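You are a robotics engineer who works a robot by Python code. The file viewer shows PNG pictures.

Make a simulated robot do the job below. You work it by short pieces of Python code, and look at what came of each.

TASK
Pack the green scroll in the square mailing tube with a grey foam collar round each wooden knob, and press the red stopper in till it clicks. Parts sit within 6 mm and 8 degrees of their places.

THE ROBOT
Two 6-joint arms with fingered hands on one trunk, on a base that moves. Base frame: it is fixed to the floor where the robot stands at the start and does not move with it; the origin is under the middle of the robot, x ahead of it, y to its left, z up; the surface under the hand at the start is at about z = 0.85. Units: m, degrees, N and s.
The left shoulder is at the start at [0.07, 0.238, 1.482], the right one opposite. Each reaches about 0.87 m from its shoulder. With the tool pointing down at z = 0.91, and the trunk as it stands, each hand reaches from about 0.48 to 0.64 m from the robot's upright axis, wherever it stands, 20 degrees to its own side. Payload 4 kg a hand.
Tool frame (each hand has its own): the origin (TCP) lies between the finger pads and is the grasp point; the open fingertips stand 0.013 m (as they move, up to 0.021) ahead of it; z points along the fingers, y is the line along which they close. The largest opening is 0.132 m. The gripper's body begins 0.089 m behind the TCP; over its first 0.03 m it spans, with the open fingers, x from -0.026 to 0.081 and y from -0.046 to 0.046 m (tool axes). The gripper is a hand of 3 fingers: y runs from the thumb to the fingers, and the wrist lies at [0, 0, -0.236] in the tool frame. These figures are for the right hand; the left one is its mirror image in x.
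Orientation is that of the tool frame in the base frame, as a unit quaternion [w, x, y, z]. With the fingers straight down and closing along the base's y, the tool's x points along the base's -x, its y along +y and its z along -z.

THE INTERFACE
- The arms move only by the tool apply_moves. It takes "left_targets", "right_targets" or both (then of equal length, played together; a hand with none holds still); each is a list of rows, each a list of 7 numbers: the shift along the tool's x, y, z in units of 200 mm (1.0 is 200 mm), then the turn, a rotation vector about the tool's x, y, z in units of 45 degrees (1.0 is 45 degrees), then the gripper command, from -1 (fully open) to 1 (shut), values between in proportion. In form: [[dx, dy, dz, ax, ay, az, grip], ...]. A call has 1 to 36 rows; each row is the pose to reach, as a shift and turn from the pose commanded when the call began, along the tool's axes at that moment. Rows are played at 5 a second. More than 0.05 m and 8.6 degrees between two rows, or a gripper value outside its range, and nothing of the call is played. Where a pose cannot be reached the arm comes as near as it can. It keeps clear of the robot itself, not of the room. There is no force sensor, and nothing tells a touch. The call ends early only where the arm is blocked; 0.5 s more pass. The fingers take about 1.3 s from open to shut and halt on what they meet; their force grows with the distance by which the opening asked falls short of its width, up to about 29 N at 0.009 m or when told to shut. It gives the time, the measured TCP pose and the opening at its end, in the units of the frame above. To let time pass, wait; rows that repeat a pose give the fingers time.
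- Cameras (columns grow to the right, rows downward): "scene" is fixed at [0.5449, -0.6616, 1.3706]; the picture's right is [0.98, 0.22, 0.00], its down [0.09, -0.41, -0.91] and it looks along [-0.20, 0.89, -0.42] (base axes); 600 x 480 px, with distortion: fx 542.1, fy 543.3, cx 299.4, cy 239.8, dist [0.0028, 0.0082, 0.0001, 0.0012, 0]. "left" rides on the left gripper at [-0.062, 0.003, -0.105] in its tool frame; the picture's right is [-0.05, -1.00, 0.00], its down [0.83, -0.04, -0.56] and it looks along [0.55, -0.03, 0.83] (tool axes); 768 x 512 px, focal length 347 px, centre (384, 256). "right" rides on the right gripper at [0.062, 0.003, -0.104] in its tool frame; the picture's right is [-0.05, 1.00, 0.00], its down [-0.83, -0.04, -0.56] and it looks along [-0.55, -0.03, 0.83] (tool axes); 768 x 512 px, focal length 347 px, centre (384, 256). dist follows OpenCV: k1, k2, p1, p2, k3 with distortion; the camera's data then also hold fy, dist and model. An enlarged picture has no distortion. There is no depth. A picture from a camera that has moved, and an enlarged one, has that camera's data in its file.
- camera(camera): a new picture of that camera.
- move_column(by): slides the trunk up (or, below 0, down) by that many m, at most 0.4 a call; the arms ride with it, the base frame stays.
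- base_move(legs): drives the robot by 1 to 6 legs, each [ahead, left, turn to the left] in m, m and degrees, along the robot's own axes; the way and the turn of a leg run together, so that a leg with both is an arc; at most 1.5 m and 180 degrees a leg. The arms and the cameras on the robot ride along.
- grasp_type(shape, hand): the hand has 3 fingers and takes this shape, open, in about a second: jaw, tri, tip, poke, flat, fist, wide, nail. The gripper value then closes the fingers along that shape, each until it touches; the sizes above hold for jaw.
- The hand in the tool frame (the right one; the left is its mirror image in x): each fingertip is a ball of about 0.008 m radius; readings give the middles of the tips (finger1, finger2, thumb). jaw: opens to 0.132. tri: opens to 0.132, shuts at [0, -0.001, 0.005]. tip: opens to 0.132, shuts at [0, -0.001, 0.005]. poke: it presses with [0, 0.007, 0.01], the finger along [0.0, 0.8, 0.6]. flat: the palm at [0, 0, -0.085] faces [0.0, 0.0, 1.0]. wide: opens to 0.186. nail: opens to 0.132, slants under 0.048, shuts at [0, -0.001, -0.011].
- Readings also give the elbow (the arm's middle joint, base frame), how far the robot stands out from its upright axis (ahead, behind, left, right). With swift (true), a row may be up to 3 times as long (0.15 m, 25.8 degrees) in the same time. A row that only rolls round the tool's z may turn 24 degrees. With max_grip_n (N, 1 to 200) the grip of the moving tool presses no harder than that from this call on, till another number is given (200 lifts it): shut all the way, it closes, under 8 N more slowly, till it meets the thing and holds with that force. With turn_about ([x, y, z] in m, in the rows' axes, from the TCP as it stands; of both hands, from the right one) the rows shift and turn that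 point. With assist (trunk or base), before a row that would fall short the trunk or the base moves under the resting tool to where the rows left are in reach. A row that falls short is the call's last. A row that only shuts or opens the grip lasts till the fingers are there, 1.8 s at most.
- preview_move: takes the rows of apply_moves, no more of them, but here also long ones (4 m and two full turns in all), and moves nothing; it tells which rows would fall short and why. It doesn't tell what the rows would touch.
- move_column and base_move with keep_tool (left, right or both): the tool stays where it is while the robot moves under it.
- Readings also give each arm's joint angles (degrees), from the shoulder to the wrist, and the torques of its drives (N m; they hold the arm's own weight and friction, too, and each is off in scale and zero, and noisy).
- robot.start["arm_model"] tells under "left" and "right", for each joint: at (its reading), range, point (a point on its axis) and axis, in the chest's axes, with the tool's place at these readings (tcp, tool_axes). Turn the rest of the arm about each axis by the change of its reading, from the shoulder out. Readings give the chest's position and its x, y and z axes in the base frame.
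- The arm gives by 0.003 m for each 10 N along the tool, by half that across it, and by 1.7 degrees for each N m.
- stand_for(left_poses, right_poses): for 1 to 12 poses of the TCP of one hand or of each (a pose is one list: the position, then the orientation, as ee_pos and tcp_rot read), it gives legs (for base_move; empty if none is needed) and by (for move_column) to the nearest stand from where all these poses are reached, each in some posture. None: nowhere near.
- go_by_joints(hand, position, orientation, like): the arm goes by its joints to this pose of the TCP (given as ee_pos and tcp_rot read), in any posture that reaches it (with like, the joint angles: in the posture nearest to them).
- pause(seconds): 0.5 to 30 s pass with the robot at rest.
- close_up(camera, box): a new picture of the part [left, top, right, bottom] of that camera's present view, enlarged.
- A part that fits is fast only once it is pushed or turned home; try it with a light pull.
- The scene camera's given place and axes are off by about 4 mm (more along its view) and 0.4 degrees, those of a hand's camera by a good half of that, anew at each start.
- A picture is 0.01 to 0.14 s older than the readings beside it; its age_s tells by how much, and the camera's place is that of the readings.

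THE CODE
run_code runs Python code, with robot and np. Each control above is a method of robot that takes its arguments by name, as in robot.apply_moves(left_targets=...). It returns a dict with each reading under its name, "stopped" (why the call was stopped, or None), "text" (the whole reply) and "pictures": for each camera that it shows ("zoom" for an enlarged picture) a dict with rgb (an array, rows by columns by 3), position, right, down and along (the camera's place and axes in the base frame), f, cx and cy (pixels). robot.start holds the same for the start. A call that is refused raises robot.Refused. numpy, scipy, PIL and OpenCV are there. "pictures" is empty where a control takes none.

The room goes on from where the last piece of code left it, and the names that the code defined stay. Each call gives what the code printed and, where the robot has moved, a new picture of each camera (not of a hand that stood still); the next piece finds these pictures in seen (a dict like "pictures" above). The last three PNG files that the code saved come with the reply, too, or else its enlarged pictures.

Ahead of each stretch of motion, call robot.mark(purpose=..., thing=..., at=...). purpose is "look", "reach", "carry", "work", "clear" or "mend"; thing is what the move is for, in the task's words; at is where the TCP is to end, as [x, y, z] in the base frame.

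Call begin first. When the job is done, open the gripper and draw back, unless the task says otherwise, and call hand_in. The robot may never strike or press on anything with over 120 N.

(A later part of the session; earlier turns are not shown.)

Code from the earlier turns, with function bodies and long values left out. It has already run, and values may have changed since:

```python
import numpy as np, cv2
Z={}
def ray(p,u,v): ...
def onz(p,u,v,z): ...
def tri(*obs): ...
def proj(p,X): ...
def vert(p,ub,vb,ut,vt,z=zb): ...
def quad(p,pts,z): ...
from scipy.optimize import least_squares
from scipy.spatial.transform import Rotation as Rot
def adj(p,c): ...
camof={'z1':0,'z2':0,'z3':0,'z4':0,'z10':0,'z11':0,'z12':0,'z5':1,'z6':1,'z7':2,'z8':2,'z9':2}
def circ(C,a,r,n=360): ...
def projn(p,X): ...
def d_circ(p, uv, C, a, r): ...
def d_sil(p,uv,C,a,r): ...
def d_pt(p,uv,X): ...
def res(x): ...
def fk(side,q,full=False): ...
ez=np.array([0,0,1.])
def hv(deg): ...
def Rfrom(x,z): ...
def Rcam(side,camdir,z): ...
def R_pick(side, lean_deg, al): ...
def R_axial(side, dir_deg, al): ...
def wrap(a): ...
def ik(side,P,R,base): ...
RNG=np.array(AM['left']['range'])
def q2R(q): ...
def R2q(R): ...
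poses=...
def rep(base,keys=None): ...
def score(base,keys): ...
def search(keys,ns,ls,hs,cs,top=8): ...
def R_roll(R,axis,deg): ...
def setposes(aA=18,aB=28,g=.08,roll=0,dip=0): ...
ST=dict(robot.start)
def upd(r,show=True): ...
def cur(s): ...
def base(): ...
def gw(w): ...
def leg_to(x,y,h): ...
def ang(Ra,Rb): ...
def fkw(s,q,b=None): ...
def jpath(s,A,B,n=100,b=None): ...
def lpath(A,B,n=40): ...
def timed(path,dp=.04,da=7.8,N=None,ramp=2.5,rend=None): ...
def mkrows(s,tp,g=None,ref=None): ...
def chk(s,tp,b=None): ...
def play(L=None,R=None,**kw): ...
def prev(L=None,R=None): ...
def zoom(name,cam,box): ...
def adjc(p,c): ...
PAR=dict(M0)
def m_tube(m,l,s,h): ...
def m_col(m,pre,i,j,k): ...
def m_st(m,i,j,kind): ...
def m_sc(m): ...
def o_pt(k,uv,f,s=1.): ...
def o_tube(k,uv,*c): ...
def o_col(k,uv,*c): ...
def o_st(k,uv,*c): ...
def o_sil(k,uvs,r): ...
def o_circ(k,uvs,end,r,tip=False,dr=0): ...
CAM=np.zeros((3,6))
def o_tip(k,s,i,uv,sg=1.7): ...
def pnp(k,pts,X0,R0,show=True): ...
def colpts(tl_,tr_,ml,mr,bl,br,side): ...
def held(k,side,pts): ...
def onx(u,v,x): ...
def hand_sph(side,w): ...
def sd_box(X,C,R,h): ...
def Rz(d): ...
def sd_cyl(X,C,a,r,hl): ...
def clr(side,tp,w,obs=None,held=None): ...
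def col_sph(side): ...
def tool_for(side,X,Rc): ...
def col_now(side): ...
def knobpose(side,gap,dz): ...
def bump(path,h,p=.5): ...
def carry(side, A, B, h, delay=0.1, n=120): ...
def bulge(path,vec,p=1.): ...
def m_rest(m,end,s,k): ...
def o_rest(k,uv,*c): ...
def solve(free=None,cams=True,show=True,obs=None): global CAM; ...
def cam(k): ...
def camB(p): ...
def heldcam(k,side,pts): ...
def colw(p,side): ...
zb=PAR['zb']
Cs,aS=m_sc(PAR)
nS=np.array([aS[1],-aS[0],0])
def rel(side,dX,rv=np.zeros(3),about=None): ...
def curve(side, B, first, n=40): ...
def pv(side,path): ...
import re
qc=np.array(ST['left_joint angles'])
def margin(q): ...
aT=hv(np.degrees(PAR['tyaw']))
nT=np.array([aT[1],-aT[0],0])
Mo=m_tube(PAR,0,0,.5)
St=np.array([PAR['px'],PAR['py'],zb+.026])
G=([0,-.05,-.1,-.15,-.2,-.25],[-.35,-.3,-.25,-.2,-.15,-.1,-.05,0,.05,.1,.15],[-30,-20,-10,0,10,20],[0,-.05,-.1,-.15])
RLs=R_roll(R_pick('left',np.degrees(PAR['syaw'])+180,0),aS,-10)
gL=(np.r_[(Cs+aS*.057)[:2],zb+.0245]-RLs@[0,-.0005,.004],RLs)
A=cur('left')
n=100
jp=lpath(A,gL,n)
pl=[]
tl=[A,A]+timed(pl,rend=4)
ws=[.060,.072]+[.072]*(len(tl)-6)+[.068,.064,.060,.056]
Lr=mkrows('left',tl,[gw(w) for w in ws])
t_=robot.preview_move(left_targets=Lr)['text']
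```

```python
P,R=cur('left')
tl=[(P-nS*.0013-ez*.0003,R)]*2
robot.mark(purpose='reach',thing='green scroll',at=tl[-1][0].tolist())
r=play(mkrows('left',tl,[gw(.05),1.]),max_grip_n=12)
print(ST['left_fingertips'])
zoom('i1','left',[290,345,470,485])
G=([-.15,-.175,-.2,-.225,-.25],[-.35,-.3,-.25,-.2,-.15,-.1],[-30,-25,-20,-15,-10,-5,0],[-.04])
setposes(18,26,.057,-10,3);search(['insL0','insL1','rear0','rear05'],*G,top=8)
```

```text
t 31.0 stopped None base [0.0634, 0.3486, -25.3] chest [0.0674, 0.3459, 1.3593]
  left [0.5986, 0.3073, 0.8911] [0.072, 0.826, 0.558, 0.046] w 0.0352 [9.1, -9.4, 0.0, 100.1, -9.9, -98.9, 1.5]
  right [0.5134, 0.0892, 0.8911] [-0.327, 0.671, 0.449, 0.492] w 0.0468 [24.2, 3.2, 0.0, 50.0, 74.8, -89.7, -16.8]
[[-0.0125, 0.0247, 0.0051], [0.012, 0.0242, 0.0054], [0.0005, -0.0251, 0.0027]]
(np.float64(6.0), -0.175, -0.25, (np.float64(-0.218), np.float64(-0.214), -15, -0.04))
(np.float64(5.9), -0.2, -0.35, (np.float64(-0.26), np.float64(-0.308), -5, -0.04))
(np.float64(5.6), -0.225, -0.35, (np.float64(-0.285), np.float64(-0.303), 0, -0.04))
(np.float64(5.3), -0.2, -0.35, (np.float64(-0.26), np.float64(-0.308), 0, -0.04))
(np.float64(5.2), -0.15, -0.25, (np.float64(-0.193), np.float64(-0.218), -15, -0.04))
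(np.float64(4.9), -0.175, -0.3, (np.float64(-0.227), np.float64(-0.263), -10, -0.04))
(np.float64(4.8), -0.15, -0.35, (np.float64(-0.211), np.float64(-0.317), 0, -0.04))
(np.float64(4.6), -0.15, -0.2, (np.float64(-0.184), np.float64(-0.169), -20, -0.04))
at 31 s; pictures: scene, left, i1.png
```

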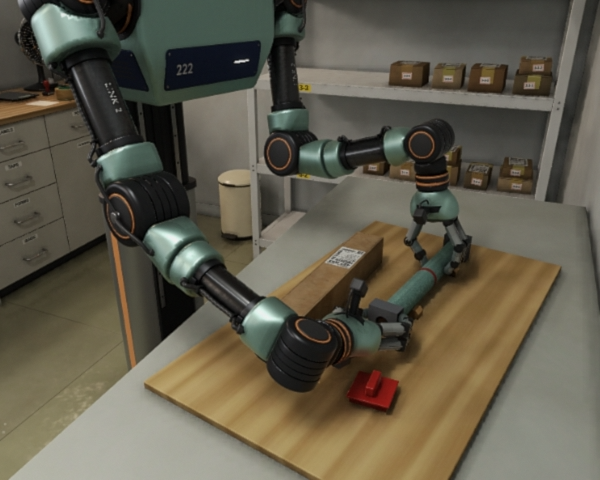

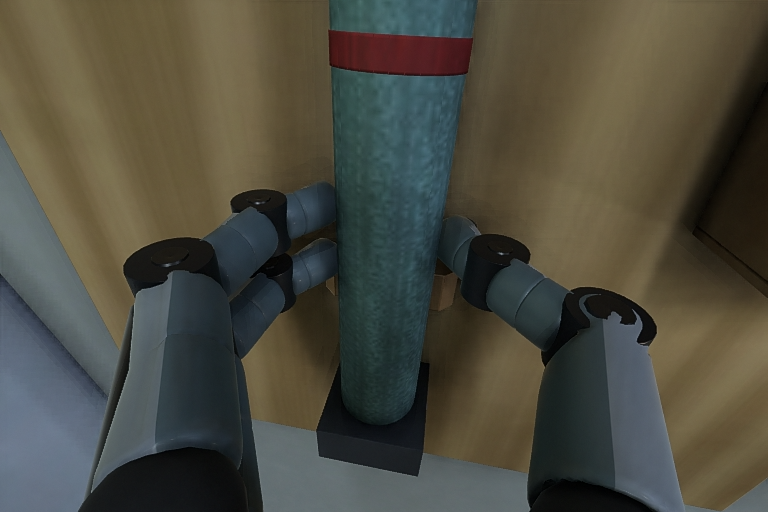

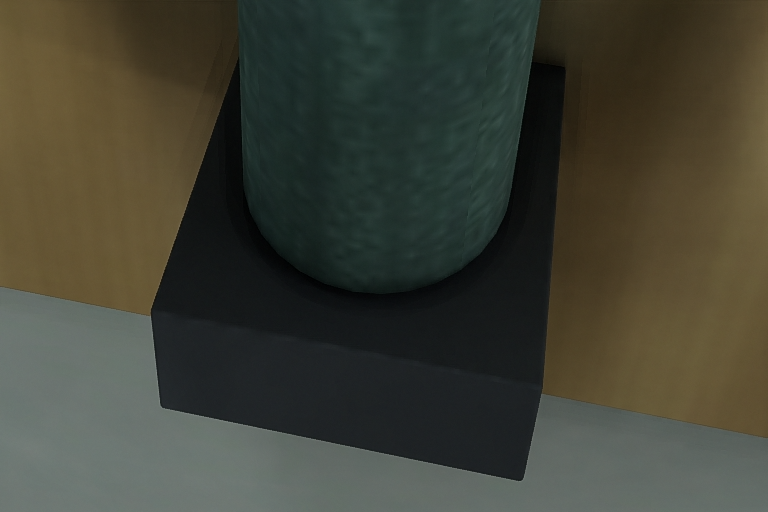

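```python
rep((-.225,-.16,-20,-.04),['insL0','insL1','rear0','rear05'])
robot.mark(purpose='carry',thing='green scroll with both collars',at=(cur('left')[0]+ez*.085).tolist())
r=upd(robot.move_column(by=.085))
zoom('j1','left',[290,345,470,485])
zoom('j2','right',[258,113,504,297])
```

```text
base (-0.225, -0.16, -20, -0.04)
   rear0 far
   insL0 [([8, -4, 0, 89, 178, 87, -176], -14), ([8, -4, 0, 89, -2, -87, 4], 6)] [-0.02 -0.01  1.13]
   insL1 [([8, 4, 0, 88, -176, 86, -177], -12), ([8, 4, 0, 88, 4, -86, 3], 15)] [-0.    0.04  1.13]
   rear05 far
t 32.6 stopped None base [0.0634, 0.3486, -25.3] chest [0.0679, 0.3447, 1.4414]
  left [0.5985, 0.3071, 0.9765] [0.072, 0.826, 0.558, 0.046] w 0.0352 [9.2, -9.4, 0.0, 100.3, -9.9, -99.3, 1.5]
  right [0.5108, 0.0881, 0.9748] [-0.326, 0.671, 0.448, 0.492] w 0.0468 [24.1, 3.2, 0.0, 50.3, 74.8, -89.7, -16.5]
at 33 s; pictures: scene, right, left, j1.png, j2.png
```

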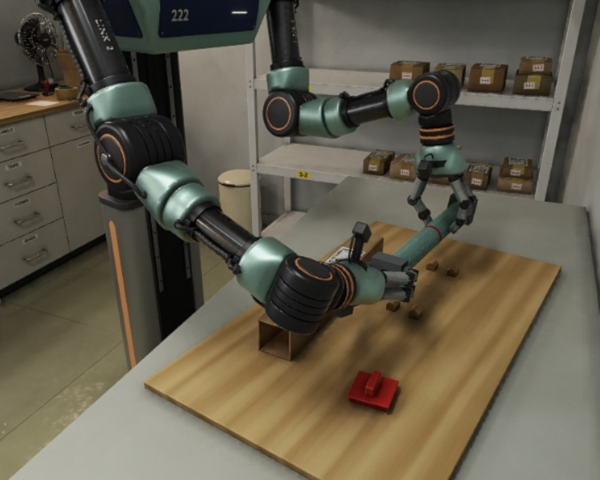

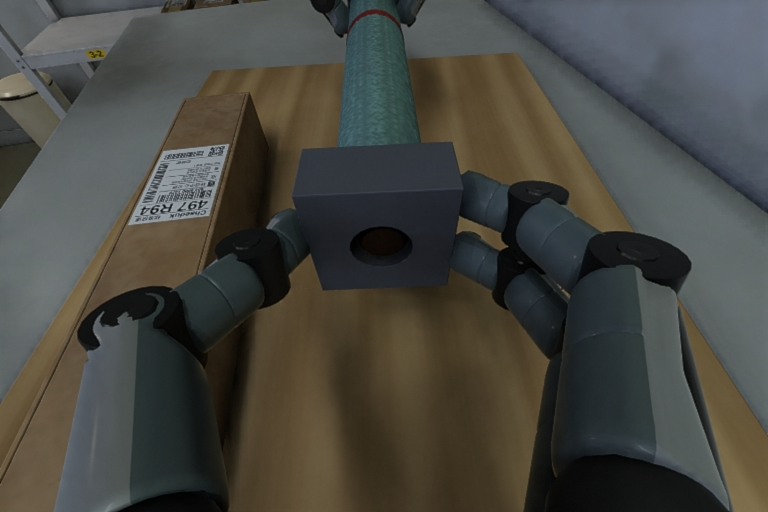

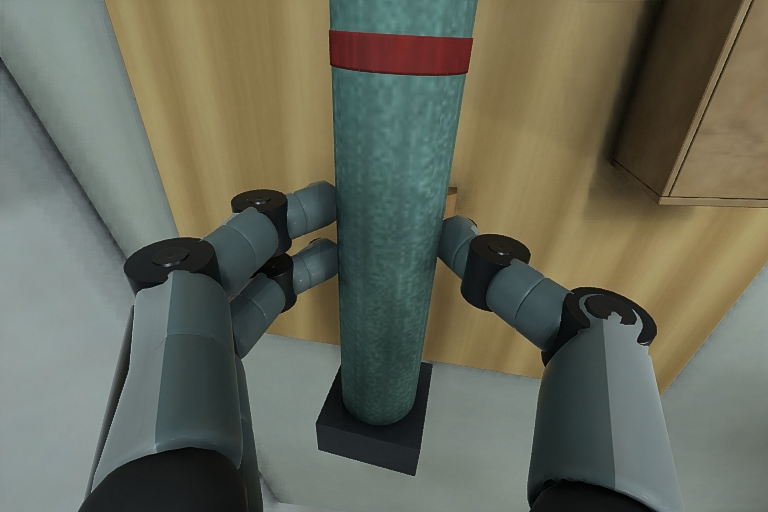

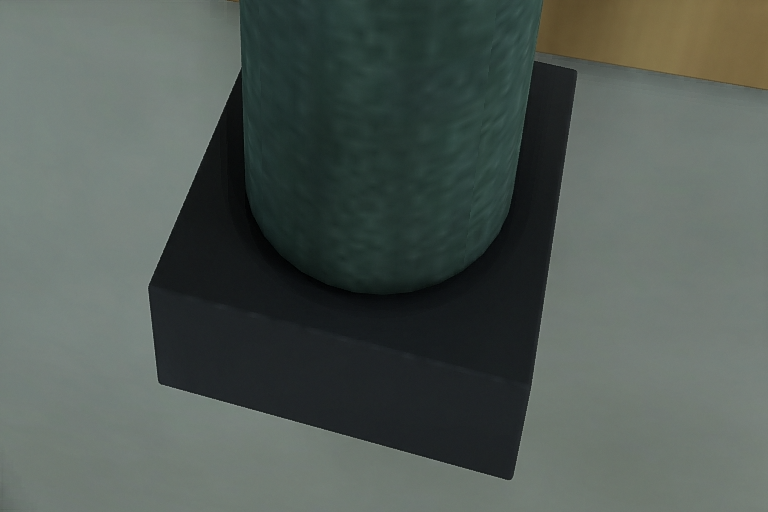

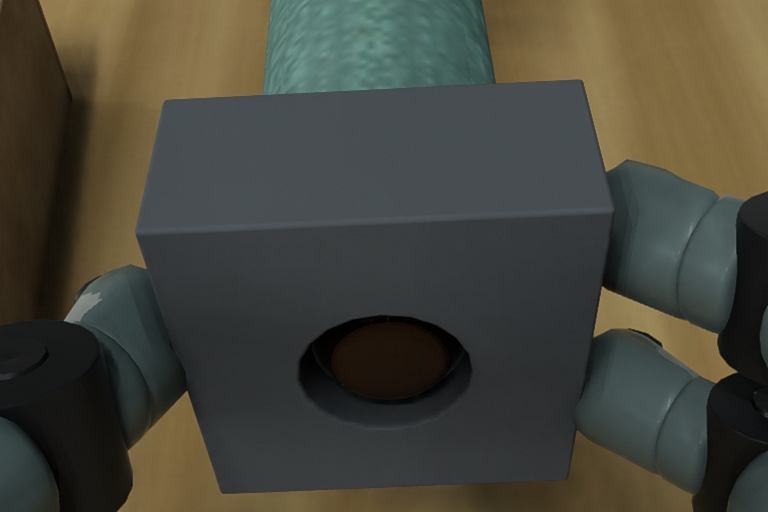

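```python
b=base();PL=cur('left')[0];v=Rz(-b[2])@(PL-[b[0],b[1],0]);h2=b[2]+np.degrees(PAR['tyaw']-PAR['syaw'])
tgt=Mo-aT*(.12+.032)+nT*.001;b2=tgt-Rz(h2)@v;print(b2,h2)
setposes(18,26,.057,-10,0)
rep((b2[0],b2[1],h2,-.115),['insL0','insL1','rear0','rear05'])
lg=leg_to(b2[0],b2[1],h2);print(lg)
robot.mark(purpose='carry',thing='green scroll with both collars',at=[tgt[0],tgt[1],PL[2]])
r=upd(robot.base_move(legs=[lg]))
```

```text
[-0.2219 -0.1559 -0.0844] -20.20950966333995
base (np.float64(-0.2218736216113929), np.float64(-0.1559318991757321), np.float64(-20.20950966333995), -0.115)
   rear0 [([27, 2, 0, 44, -107, 89, 161], 11), ([27, 2, 0, 44, 73, -89, -19], 14)] [-0.08 -0.47  1.09]
   insL0 [([10, -8, 0, 99, 172, 99, -178], -8), ([10, -8, 0, 99, -8, -99, 2], 3)] [-0.01 -0.03  1.06]
   insL1 [([9, 5, 0, 100, -176, 100, -176], -12), ([9, 5, 0, 100, 4, -100, 4], 15)] [0.01 0.04 1.06]
   rear05 [([26, -5, 0, 46, -112, 85, 163], 7), ([26, -5, 0, 46, 68, -85, -17], 7)] [-0.07 -0.43  1.09]
[-0.0679461726927441, -0.5757932422230387, 5.09049033666005]
t 36.1 stopped None base [-0.2212, -0.1653, -20.3] chest [-0.2191, -0.1632, 1.4414]
  left [0.3137, -0.1577, 0.9771] [0.07, 0.801, 0.592, 0.05] w 0.0352 [9.2, -9.4, 0.0, 100.3, -10.0, -99.3, 1.5]
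  right [0.2459, -0.383, 0.9757] [-0.348, 0.651, 0.477, 0.477] w 0.0468 [24.0, 3.2, 0.0, 50.7, 74.8, -89.8, -16.3]
at 36 s; pictures: scene, right, left
```

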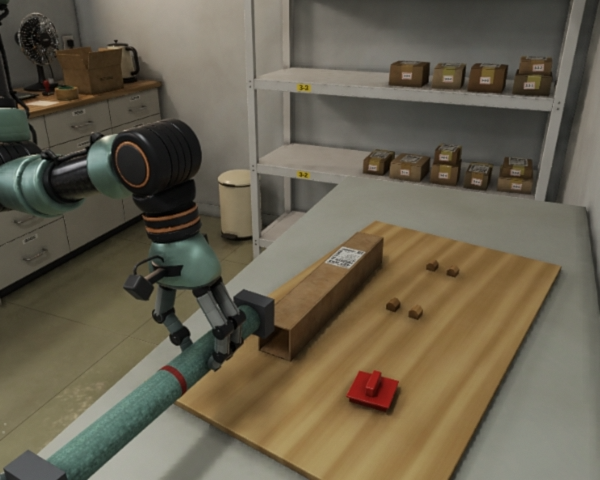

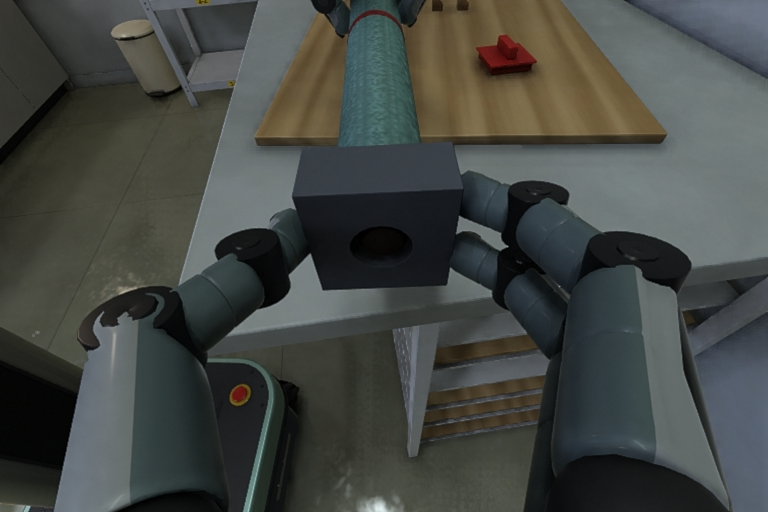

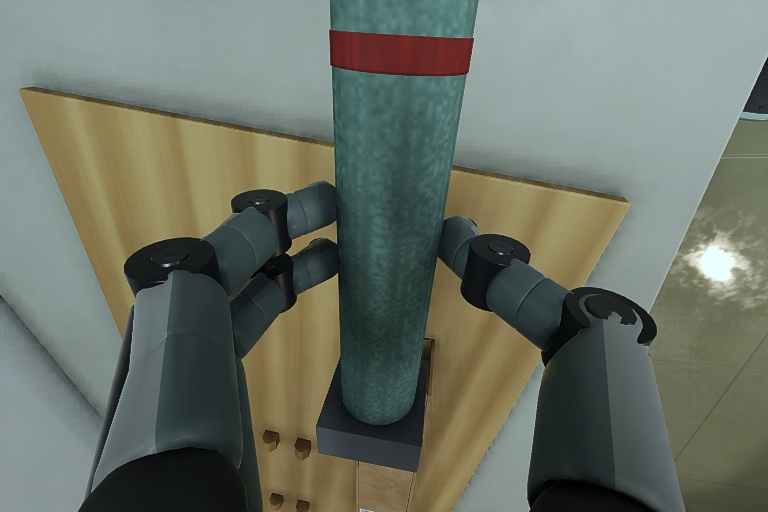

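```python
robot.mark(purpose='carry',thing='green scroll with both collars',at=(cur('left')[0]-ez*.077).tolist())
r=upd(robot.move_column(by=-.077))
zoom('k1','left',[270,350,513,512])
zoom('k2','scene',[215,305,315,385])
```

```text
t 37.6 stopped None base [-0.2213, -0.1655, -20.3] chest [-0.2203, -0.1657, 1.366]
  left [0.3132, -0.1593, 0.9007] [0.07, 0.802, 0.591, 0.05] w 0.0356 [9.1, -9.4, 0.0, 100.1, -9.9, -99.0, 1.5]
  right [0.2442, -0.3846, 0.9005] [-0.346, 0.652, 0.476, 0.478] w 0.0468 [24.1, 3.2, 0.0, 50.0, 74.8, -89.6, -16.8]
at 38 s; pictures: scene, right, left, k1.png, k2.png
```

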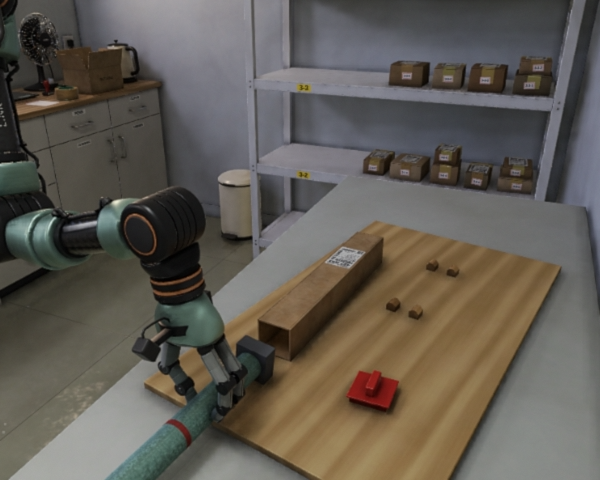

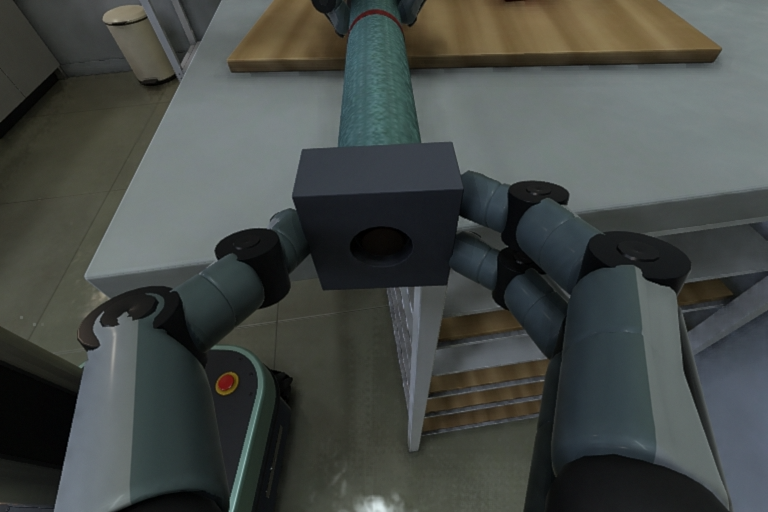

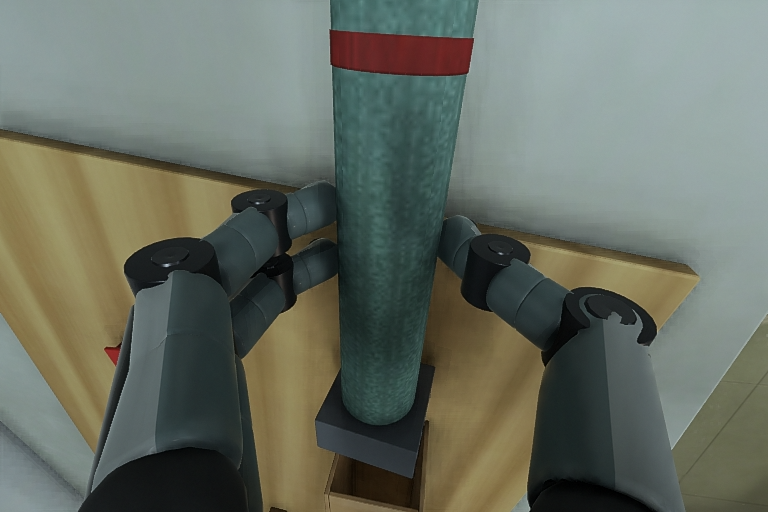

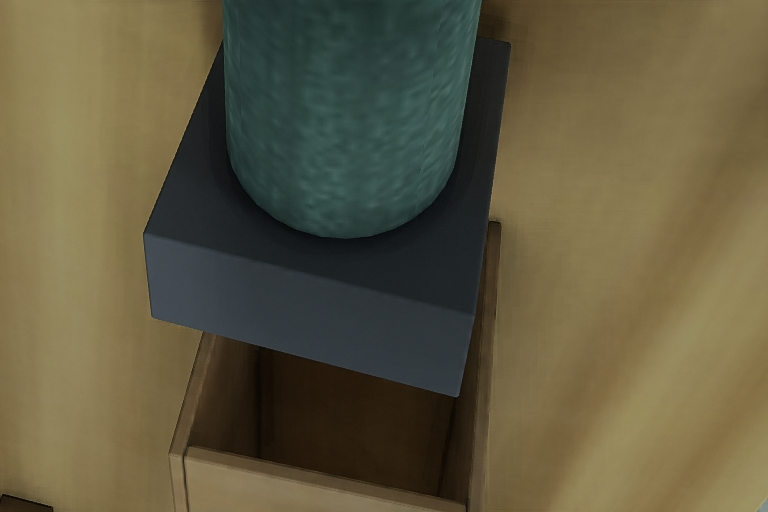

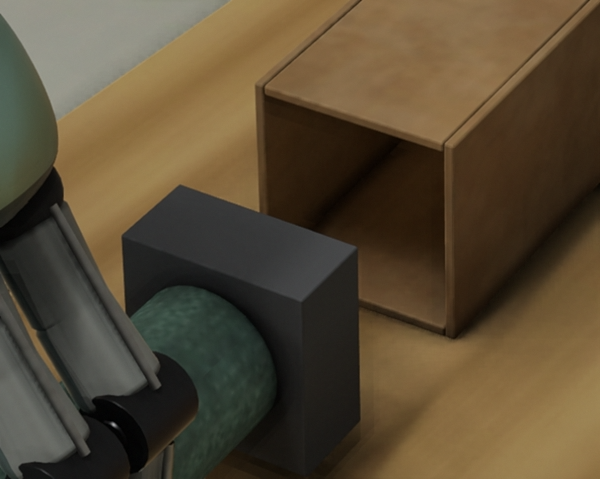

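```python
zoom('k3','left',[270,350,513,512])
zoom('k4','scene',[215,305,315,385])
print(np.abs(Z['k3']['rgb'].astype(int)-Z['k1']['rgb']).mean(),Z['k3']['age_s'],Z['k1']['age_s'])
```

```text
5.656789991590712 0.018 0.037
at 38 s; pictures: k3.png, k4.png
```

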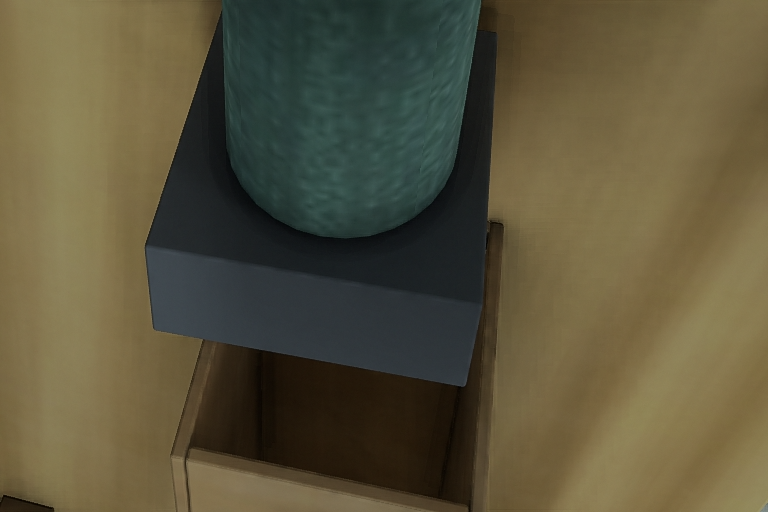

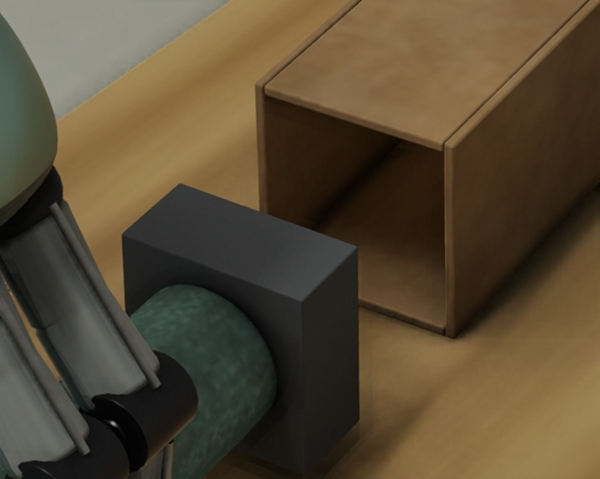

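```python
RT=Rfrom(ez,aT)   # x up, y = far side (nT), z along the tube
print(RT[:,1],nT)
def fitcol(shots,X0,tube=None,show=True,sameroll=False):
    # shots: {name:[(uv,(up,lat,along))]}, tube: {name:[(uv,X)]}; hand shots get a pose correction
    ks=list(shots);hk=[k for k in ks if camof[k]]
    def f(x,det=False):
        r=[];out={}
        for i,k in enumerate(ks):
            sh=x[5+len(ks)+6*hk.index(k):][:6] if camof[k] else np.zeros(6)
            p=adjc(Z[k],CAM[camof[k]]+sh);sg=.0003 if camof[k]==0 else .0002
            R=RT@Rot.from_rotvec([x[3],x[4],0]).as_matrix()@Rot.from_rotvec([0,0,x[5+(0 if sameroll else i)]]).as_matrix();out[k]=(p,R)
            for uv,c in shots[k]:r+=list(np.array(d_pt(p,uv,X0+x[:3]+R@(np.array(c)*[.025,.025,.0117])))/sg)
            for uv,X in (tube or {}).get(k,[]):r+=list(np.array(d_pt(p,uv,X))/sg)
            if camof[k]:r+=list(sh/np.array([.001]*3+[.002]*3))
        r+=list(x[5:5+len(ks)]*.01)
        return out if det else np.array(r)
    s=least_squares(f,np.zeros(5+len(ks)+6*len(hk)),x_scale=.001);x=s.x;X=X0+x[:3]
    if show:print('centre rel. mouth (up,lat,along) mm',(RT.T@(X-Mo)*1000).round(2),'yaw,pitch',np.degrees(x[3:5]).round(2),'roll',np.degrees(x[5:5+len(ks)]).round(2),'\nres',s.fun.round(1))
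    return X,f(x,True)
tw=PAR['tw']/2
def tp_(u,l,a=0):return Mo+RT@np.array([u,l,a])
sh={'k2':[((122,236),(1,-1,-1)),((181,184),(1,-1,1)),((358,246),(1,1,1)),((303,302),(1,1,-1)),((360,420),(-1,1,1))],
'k1':[((143,233),(1,1,-1)),((473,315),(1,-1,-1)),((152,317),(1,1,1)),((459,397),(1,-1,1)),((511,42),(-1,-1,-1))],
'k3':[((146,246),(1,1,-1)),((479,302),(1,-1,-1)),((154,329),(1,1,1)),((466,386),(1,-1,1)),((496,32),(-1,-1,-1))]}
tb={'k2':[((255,84),tp_(tw,-tw)),((454,149),tp_(tw,tw)),((454,338),tp_(-tw,tw))],'k1':[((169,456),tp_(tw,tw)),((501,222),tp_(-tw,-tw))],'k3':[((171,457),tp_(tw,tw)),((504,223),tp_(-tw,-tw))]}
XF,o=fitcol(sh,Mo-aT*.05,tb)
def onmouth(p,uv):
    o_,d=ray(p,*uv);return (RT.T@(o_+d*((Mo-o_)@aT)/(d@aT)-Mo)*1000).round(2)[:2]
for uv in[(169,456),(184,458),(187,447),(466,499),(501,222),(488,221)]:print(uv,onmouth(o['k1'][0],uv))
for uv in[(129,77),(141,81),(143,93),(398,173),(400,164),(412,167),(139,347),(151,349),(153,338),(401,428),(402,438),(413,442)]:print(uv,onmouth(cam('z12'),uv))
for uv in[(102,174),(118,172),(120,178),(444,58),(444,49),(462,42),(124,464),(146,458),(146,442)]:print(uv,onmouth(cam('b3'),uv))
X,Rc=col_now('right');print('rear',(RT.T@(X-Mo)*1000).round(1),np.degrees(Rot.from_matrix(RT.T@Rc).as_rotvec()))
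```

```text
[ 0.958  -0.2869  0.    ] [ 0.958  -0.2869  0.    ]
centre rel. mouth (up,lat,along) mm [  2.93   4.02 -56.45] yaw,pitch [0.05 0.53] roll [ 0.91  2.8  -1.  ] 
res [ 0.4 -0.8 -1.2 -0.3  0.1  0.7  0.7 -0.5  0.3 -1.2 -0.1 -0.2 -1.3 -1.8  0.1  0.8 -0.5  0.1  0.2 -0.3 -0.8 -0.4 -1.1 -0.9 -1.4 -0.3  1.3  0.6  2.
  1.  -0.6 -0.6  0.3 -0.5  1.1 -1.2 -0.4 -0.3  1.6  1.   0.8 -0.2  0.1 -0.5  1.4  0.1 -1.1 -0.2 -2.  -0.1  1.5 -0.4 -0.5  0.3 -0.8  1.3  0.   0.
 -0. ]
(169, 456) [28.54 28.92]
(184, 458) [28.35 26.15]
(187, 447) [26.52 26.15]
(466, 499) [ 25.23 -25.25]
(501, 222) [-28.82 -28.19]
(488, 221) [-28.49 -25.35]
(129, 77) [ 28.62 -28.49]
(141, 81) [ 28.59 -25.98]
(143, 93) [ 26.21 -25.65]
(398, 173) [26.55 26.13]
(400, 164) [28.51 26.54]
(412, 167) [28.67 28.9 ]
(139, 347) [-28.85 -28.59]
(151, 349) [-28.36 -25.99]
(153, 338) [-25.78 -25.47]
(401, 428) [-26.58  26.19]
(402, 438) [-28.66  26.38]
(413, 442) [-28.69  28.61]
(102, 174) [-29.42  28.47]
(118, 172) [-28.46  25.73]
(120, 178) [-26.89  25.49]
(444, 58) [-26.48 -25.76]
(444, 49) [-28.4  -26.19]
(462, 42) [-28.44 -28.8 ]
(124, 464) [28.85 28.93]
(146, 458) [28.93 25.77]
(146, 442) [26.32 25.55]
rear [   5.7   -0.4 -387. ] [-0.9061  0.2579  0.0034]
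at 38 s; pictures: none, as the robot has not moved
```

```python
def rv2(a,b):
    a=a/np.linalg.norm(a);b=b/np.linalg.norm(b);c=np.cross(a,b);n=np.linalg.norm(c);return c/max(n,1e-12)*np.arctan2(n,a@b)
def dirT(pitch):return aT*np.cos(np.radians(pitch))-ez*np.sin(np.radians(pitch))
def rigid(us,c,dfun,rvfun,extra={}):
    out={}
    for s in('left','right'):
        P,R=cur(s);L=[]
        for u in us:
            Q=Rot.from_rotvec(rvfun(u)).as_matrix();P1,R1=P,R
            if s in extra:
                ce,re=extra[s];E=Rot.from_rotvec(re*u).as_matrix();P1=ce+E@(P-ce);R1=E@R
            L.append((c+dfun(u)+Q@(P1-c),Q@R1))
        out[s]=L
    return out
def ease(N):
    t=np.linspace(0,1,N+1)[1:];return t*t*(3-2*t)
XR,RcR=col_now('right');ax0=(XF+ez*.0009)-(XR-ez*.0009);ax0/=np.linalg.norm(ax0)
rv=rv2(ax0,dirT(7));d=tp_(-.0028,0,-.0197)-XF
ex={'left':(XF+ez*.0009,-ax0*np.radians(.9)),'right':(XR,rv2(RcR[:,2],ax0))}
T_=rigid(ease(10),XF,lambda u:d*u+ez*(d@ez)*(u**3-u),lambda u:rv*u,ex)
chk('left',T_['left']);chk('right',T_['right']);clr('left',T_['left'],.035,obs=['board','tube','stop'])
Lr=mkrows('left',T_['left']);Rr=mkrows('right',T_['right']);t_=robot.preview_move(left_targets=Lr,right_targets=Rr)['text'];print(t_[:200])
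if t_.startswith('every'):
    robot.mark(purpose='carry',thing='green scroll, front collar to the mouth of the mailing tube',at=T_['left'][-1][0].tolist())
    r=play(Lr,Rr)
    zoom('l1','left',[270,350,513,512])
    zoom('l2','scene',[225,300,315,372])
```

```text
left 10 rows; margin [1, 2, 4, 5, 7, 9, 11, 12, 13, 14] elbow z min 1.055 tcp z min 0.901
right 10 rows; margin [14, 14, 13, 12, 11, 11, 10, 9, 8, 8] elbow z min 1.078 tcp z min 0.902
left {'board': (0.0206, 0, [-0.0, -0.026, 0.005]), 'tube': (0.0983, 9, [0.012, 0.043, -0.023]), 'stop': (0.1231, 9, [0.012, 0.039, -0.015])}
every row is in reach
left fingertips at the last pose, as now bent (base frame): [[0.343, -0.14, 0.908], [0.349, -0.117, 0.905], [0.298, -0.116, 0.899]]
right fingertips at the last pose, as now bent
t 41.5 stopped None base [-0.2213, -0.1655, -20.3] chest [-0.2192, -0.1641, 1.3671]
  left [0.3215, -0.122, 0.9057] [0.111, 0.792, 0.6, 0.008] w 0.0356 [7.7, 3.3, 0.0, 103.1, 9.4, -99.3, 7.1]
  right [0.2564, -0.345, 0.9346] [-0.32, 0.675, 0.502, 0.436] w 0.0468 [20.3, -2.4, 0.0, 67.1, 63.2, -91.1, -3.8]
at 42 s; pictures: scene, right, left, l1.png, l2.png
```

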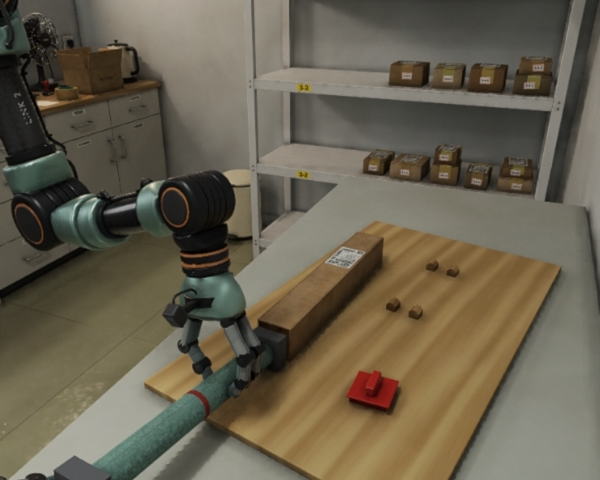

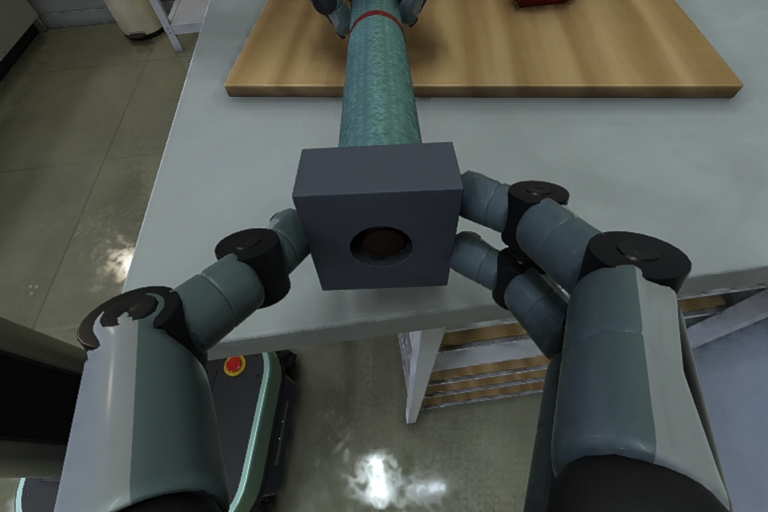

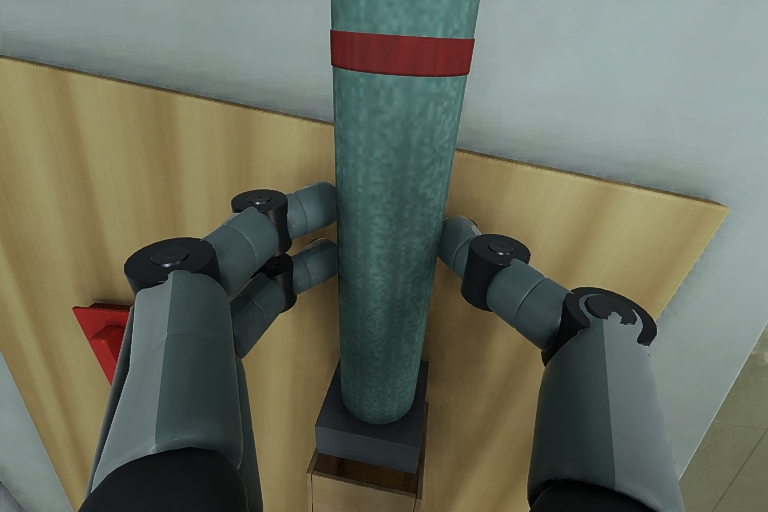

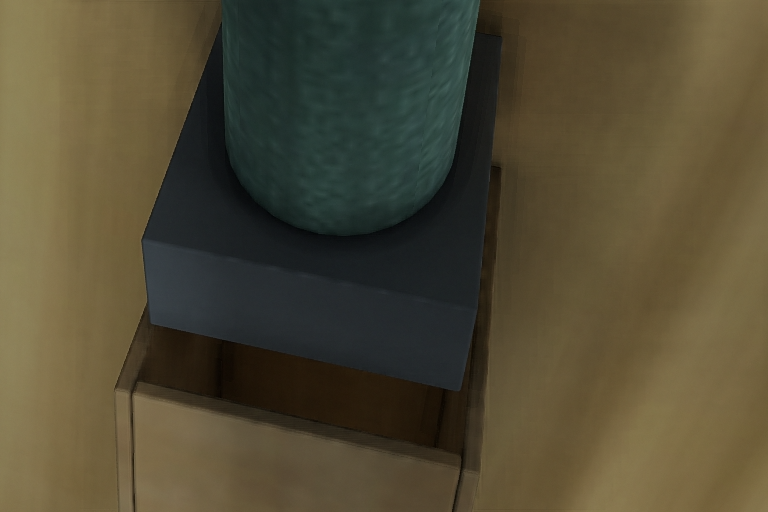

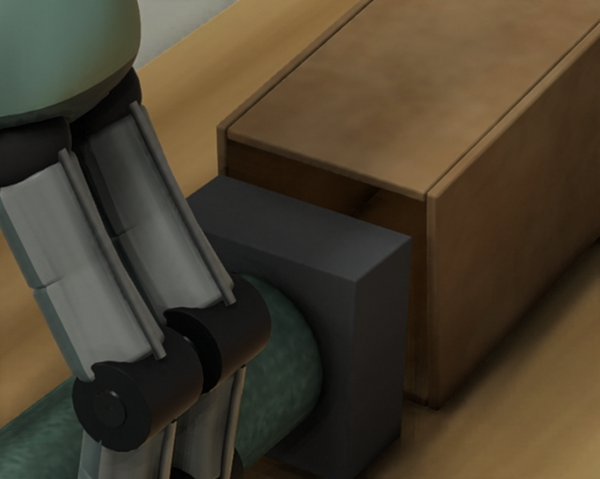

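```python
zoom('l3','left',[270,350,513,512])
print(np.abs(Z['l3']['rgb'].astype(int)-Z['l1']['rgb']).mean())
sh={'l2':[((220,175),(1,-1,1)),((412,238),(1,1,1)),((355,282),(1,1,-1)),((401,437),(-1,1,1))],
'l1':[((142,238),(1,1,-1)),((477,307),(1,-1,-1)),((151,323),(1,1,1)),((461,391),(1,-1,1)),((502,36),(-1,-1,-1))]}
tb={'l2':[((217,127),tp_(tw,-tw)),((437,196),tp_(tw,tw)),((439,410),tp_(-tw,tw))],'l1':[((115,389),tp_(tw,tw)),((501,167),tp_(-tw,-tw)),((479,472),tp_(tw,-tw))]}
XF,o=fitcol(sh,Mo-aT*.02,tb,sameroll=True)
Rf=o['l1'][1]
for c in[(1,1,1),(1,-1,1),(-1,1,1),(-1,-1,1)]:print(c,(RT.T@(XF+Rf@(np.array(c)*[.025,.025,.0117])-Mo)*1000).round(1))
```

```text
3.7244720458984375
centre rel. mouth (up,lat,along) mm [ -3.19   0.73 -20.23] yaw,pitch [ 0.19 -6.26] roll [-0.1  0. ] 
res [-0.6  0.3 -0.6 -0.5  0.8  0.1  0.4 -0.9 -0.3 -0.4 -0.8  0.3 -0.8  0.   0.5  0.3  0.1  0.9 -0.4 -1.  -0.5 -0.8  0.2 -0.1 -0.2  0.4  0.4 -0.7 -0.3
  1.2 -0.8 -0.3 -0.8  0.4  0.   0.6 -0.   0. ]
(1, 1, 1) [20.4 25.6 -5.8]
(1, -1, 1) [ 20.3 -24.4  -6. ]
(-1, 1, 1) [-29.3  25.7 -11.2]
(-1, -1, 1) [-29.4 -24.3 -11.4]
at 42 s; pictures: l3.png
```

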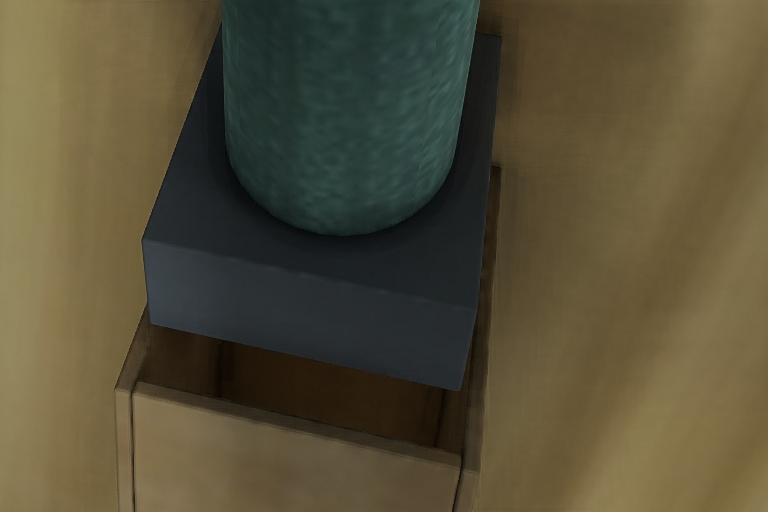

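```python
steps=[(0,-.5,2),(0,-.7,5),(.2,-.7,8),(.8,-.7,9.5),(3.2,-.7,9.8),(4.6,-.7,10)]
def shiftboth(steps):
    return {s:[(cur(s)[0]+RT@np.array(v)/1000,cur(s)[1]) for v in steps] for s in('left','right')}
T_=shiftboth(steps)
robot.mark(purpose='carry',thing='green scroll, front collar into the mailing tube',at=T_['left'][-1][0].tolist())
r=play(mkrows('left',T_['left']),mkrows('right',T_['right']))
zoom('m1','left',[270,350,513,512])
zoom('m2','scene',[225,300,315,372])
```

```text
t 43.1 stopped None base [-0.2213, -0.1655, -20.3] chest [-0.2191, -0.1641, 1.3671]
  left [0.3239, -0.1119, 0.9109] [0.111, 0.792, 0.6, 0.008] w 0.0356 [7.6, 5.6, 0.0, 104.1, 11.8, -100.0, 7.8]
  right [0.2606, -0.3346, 0.9383] [-0.32, 0.675, 0.502, 0.436] w 0.0468 [20.1, -3.8, 0.0, 68.1, 61.9, -90.9, -2.9]
at 43 s; pictures: scene, right, left, m1.png, m2.png
```

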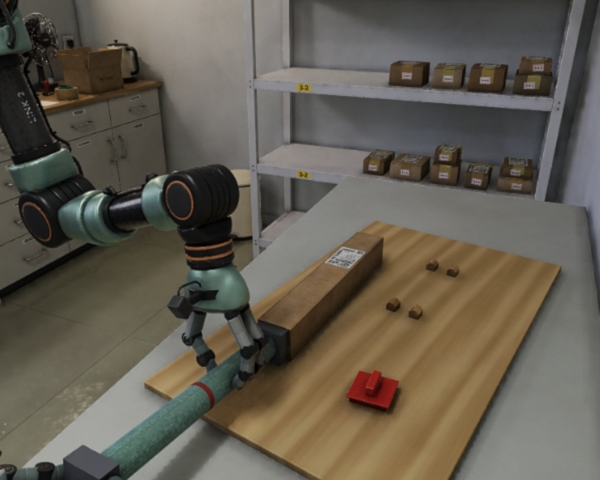

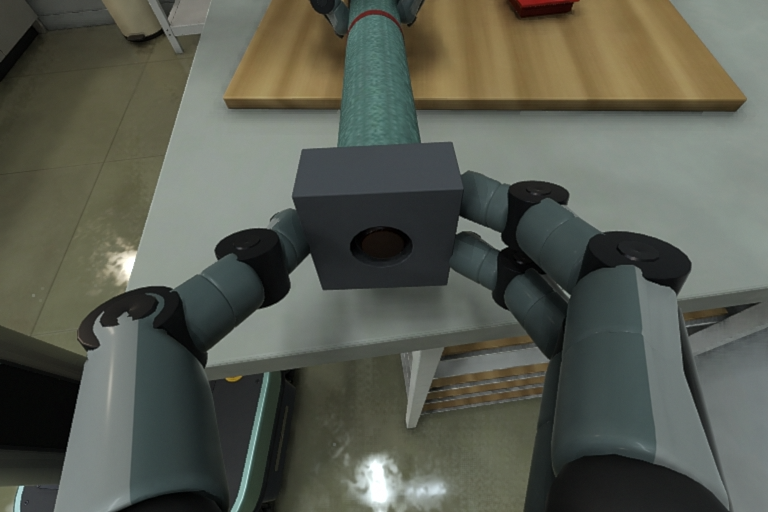

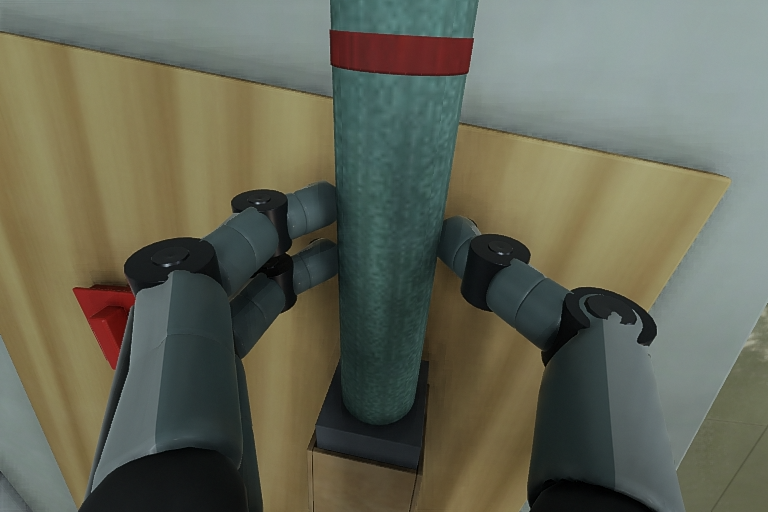

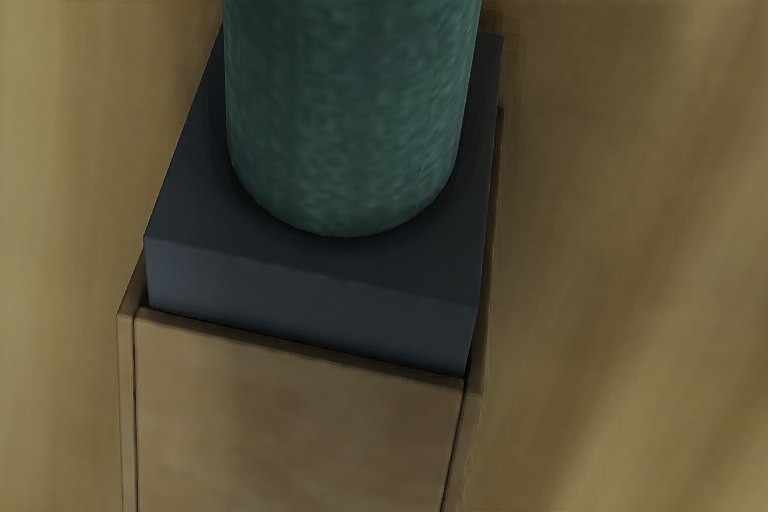

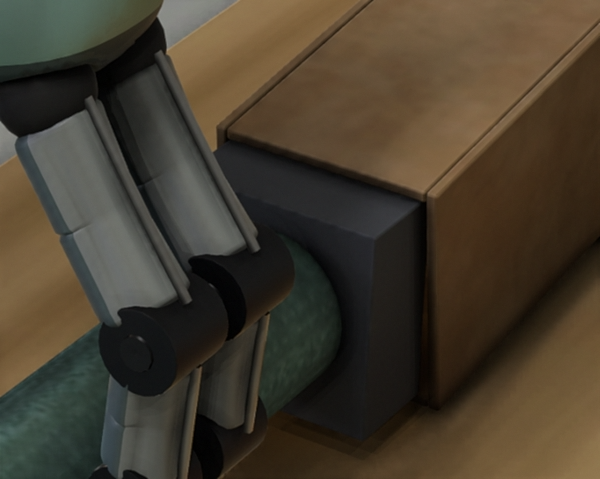

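```python
sh={'m2':[((375,239),(1,1,-1)),((360,441),(-1,1,-1)),((417,395),(-1,1,1))],
'm1':[((143,236),(1,1,-1)),((479,306),(1,-1,-1)),((504,36),(-1,-1,-1))]}
tb={'m2':[((217,127),tp_(tw,-tw)),((437,196),tp_(tw,tw)),((439,410),tp_(-tw,tw))],'m1':[((117,317),tp_(tw,tw)),((504,108),tp_(-tw,-tw)),((483,395),tp_(tw,-tw))]}
XF,o=fitcol(sh,Mo-aT*.01,tb,sameroll=True)
Rf=o['m1'][1]
for c in[(1,1,1),(1,-1,1),(-1,1,1),(-1,-1,1)]:print(c,(RT.T@(XF+Rf@(np.array(c)*[.025,.025,.0117])-Mo)*1000).round(1))
XR,RcR=col_now('right');print('rear',(RT.T@(XR-Mo)*1000).round(1),np.degrees(Rot.from_matrix(RT.T@RcR).as_rotvec()))
```

```text
centre rel. mouth (up,lat,along) mm [  1.73  -0.54 -10.47] yaw,pitch [-0.69 -6.81] roll [0.14 0.  ] 
res [-1.  -0.4  1.8 -0.1  0.2 -0.2 -0.3 -0.4 -0.8  0.3 -0.8  0.   0.3 -1.1 -0.4  1.7  0.7 -1.1  0.2 -0.5  0.1 -0.4 -0.5  1.5  0.8 -1.3 -1.1  0.7  1.
  0.6  0.   0. ]
(1, 1, 1) [25.1 24.7  3.8]
(1, -1, 1) [ 25.2 -25.3   4.4]
(-1, 1, 1) [-24.5  24.5  -2.1]
(-1, -1, 1) [-24.4 -25.5  -1.5]
rear [  42.3    0.8 -334.9] [ 0.0245 -6.5983 -0.0669]
at 43 s; pictures: none, as the robot has not moved
```

```python
ax0=(XF+ez*.0009)-(XR-ez*.0009);ax0/=np.linalg.norm(ax0);print(np.degrees(np.arcsin(ax0[2])))
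rv=rv2(dirT(7),dirT(.2))+ez*np.radians(-.12)
adv=np.array([1.5,4,7,10.5,14.5,19,24,30,38,47,56,62,65])
fr=np.interp(adv,[0,4,7,15,22,30],[0,.06,.16,.52,.82,1]);hh=np.interp(adv,[0,4,7,15,22,40],[0,-.3,-.7,-1.3,-1.7,-2.1]);la=np.interp(adv,[0,4],[0,.3])
idx={u:i for i,u in enumerate(adv)}
T_=rigid(adv,XF,lambda u:RT@np.array([hh[idx[u]],la[idx[u]],u])/1000,lambda u:rv*fr[idx[u]])
chk('left',T_['left']);chk('right',T_['right']);clr('left',T_['left'],.035,obs=['board','tube','stop']);clr('right',T_['right'],.047,obs=['board','tube','stop'])
Lr=mkrows('left',T_['left']);Rr=mkrows('right',T_['right']);t_=robot.preview_move(left_targets=Lr,right_targets=Rr)['text'];print(t_[:100])
if t_.startswith('every'):
    robot.mark(purpose='carry',thing='green scroll into the mailing tube',at=T_['left'][-1][0].tolist())
    r=play(Lr,Rr)
    zoom('n1','left',[262,250,505,412])
    zoom('n2','scene',[225,300,315,372])
```

```text
-6.811585519217917
left 13 rows; margin [15, 15, 15, 16, 16, 15, 15, 16, 17, 17, 17, 18, 18] elbow z min 1.056 tcp z min 0.897
right 13 rows; margin [7, 6, 6, 6, 6, 6, 6, 6, 5, 4, 4, 3, 3] elbow z min 1.08 tcp z min 0.896
left {'board': (0.0157, 9, [-0.0, -0.026, 0.005]), 'tube': (0.0272, 12, [0.012, 0.039, -0.015]), 'stop': (0.1011, 12, [0.012, 0.039, -0.015])}
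right {'board': (0.0122, 12, [-0.012, 0.032, 0.005]), 'tube': (0.2667, 12, [0.012, 0.032, 0.005]), 'stop': (0.249, 12, [0.012, 0.032, 0.005])}
every row is in reach
left fingertips at the last pose, as now bent (base frame): [[0.363, -0.07, 0.
t 46.0 stopped None base [-0.2213, -0.1655, -20.3] chest [-0.2187, -0.1641, 1.367]
  left [0.3412, -0.0499, 0.8956] [0.076, 0.797, 0.596, 0.054] w 0.0356 [6.2, 12.8, 0.0, 102.1, 12.2, -97.1, 6.6]
  right [0.2776, -0.2749, 0.8971] [-0.35, 0.649, 0.483, 0.472] w 0.0468 [24.4, -8.7, 0.0, 48.2, 65.1, -82.6, -15.7]
at 46 s; pictures: scene, right, left, n1.png, n2.png
```

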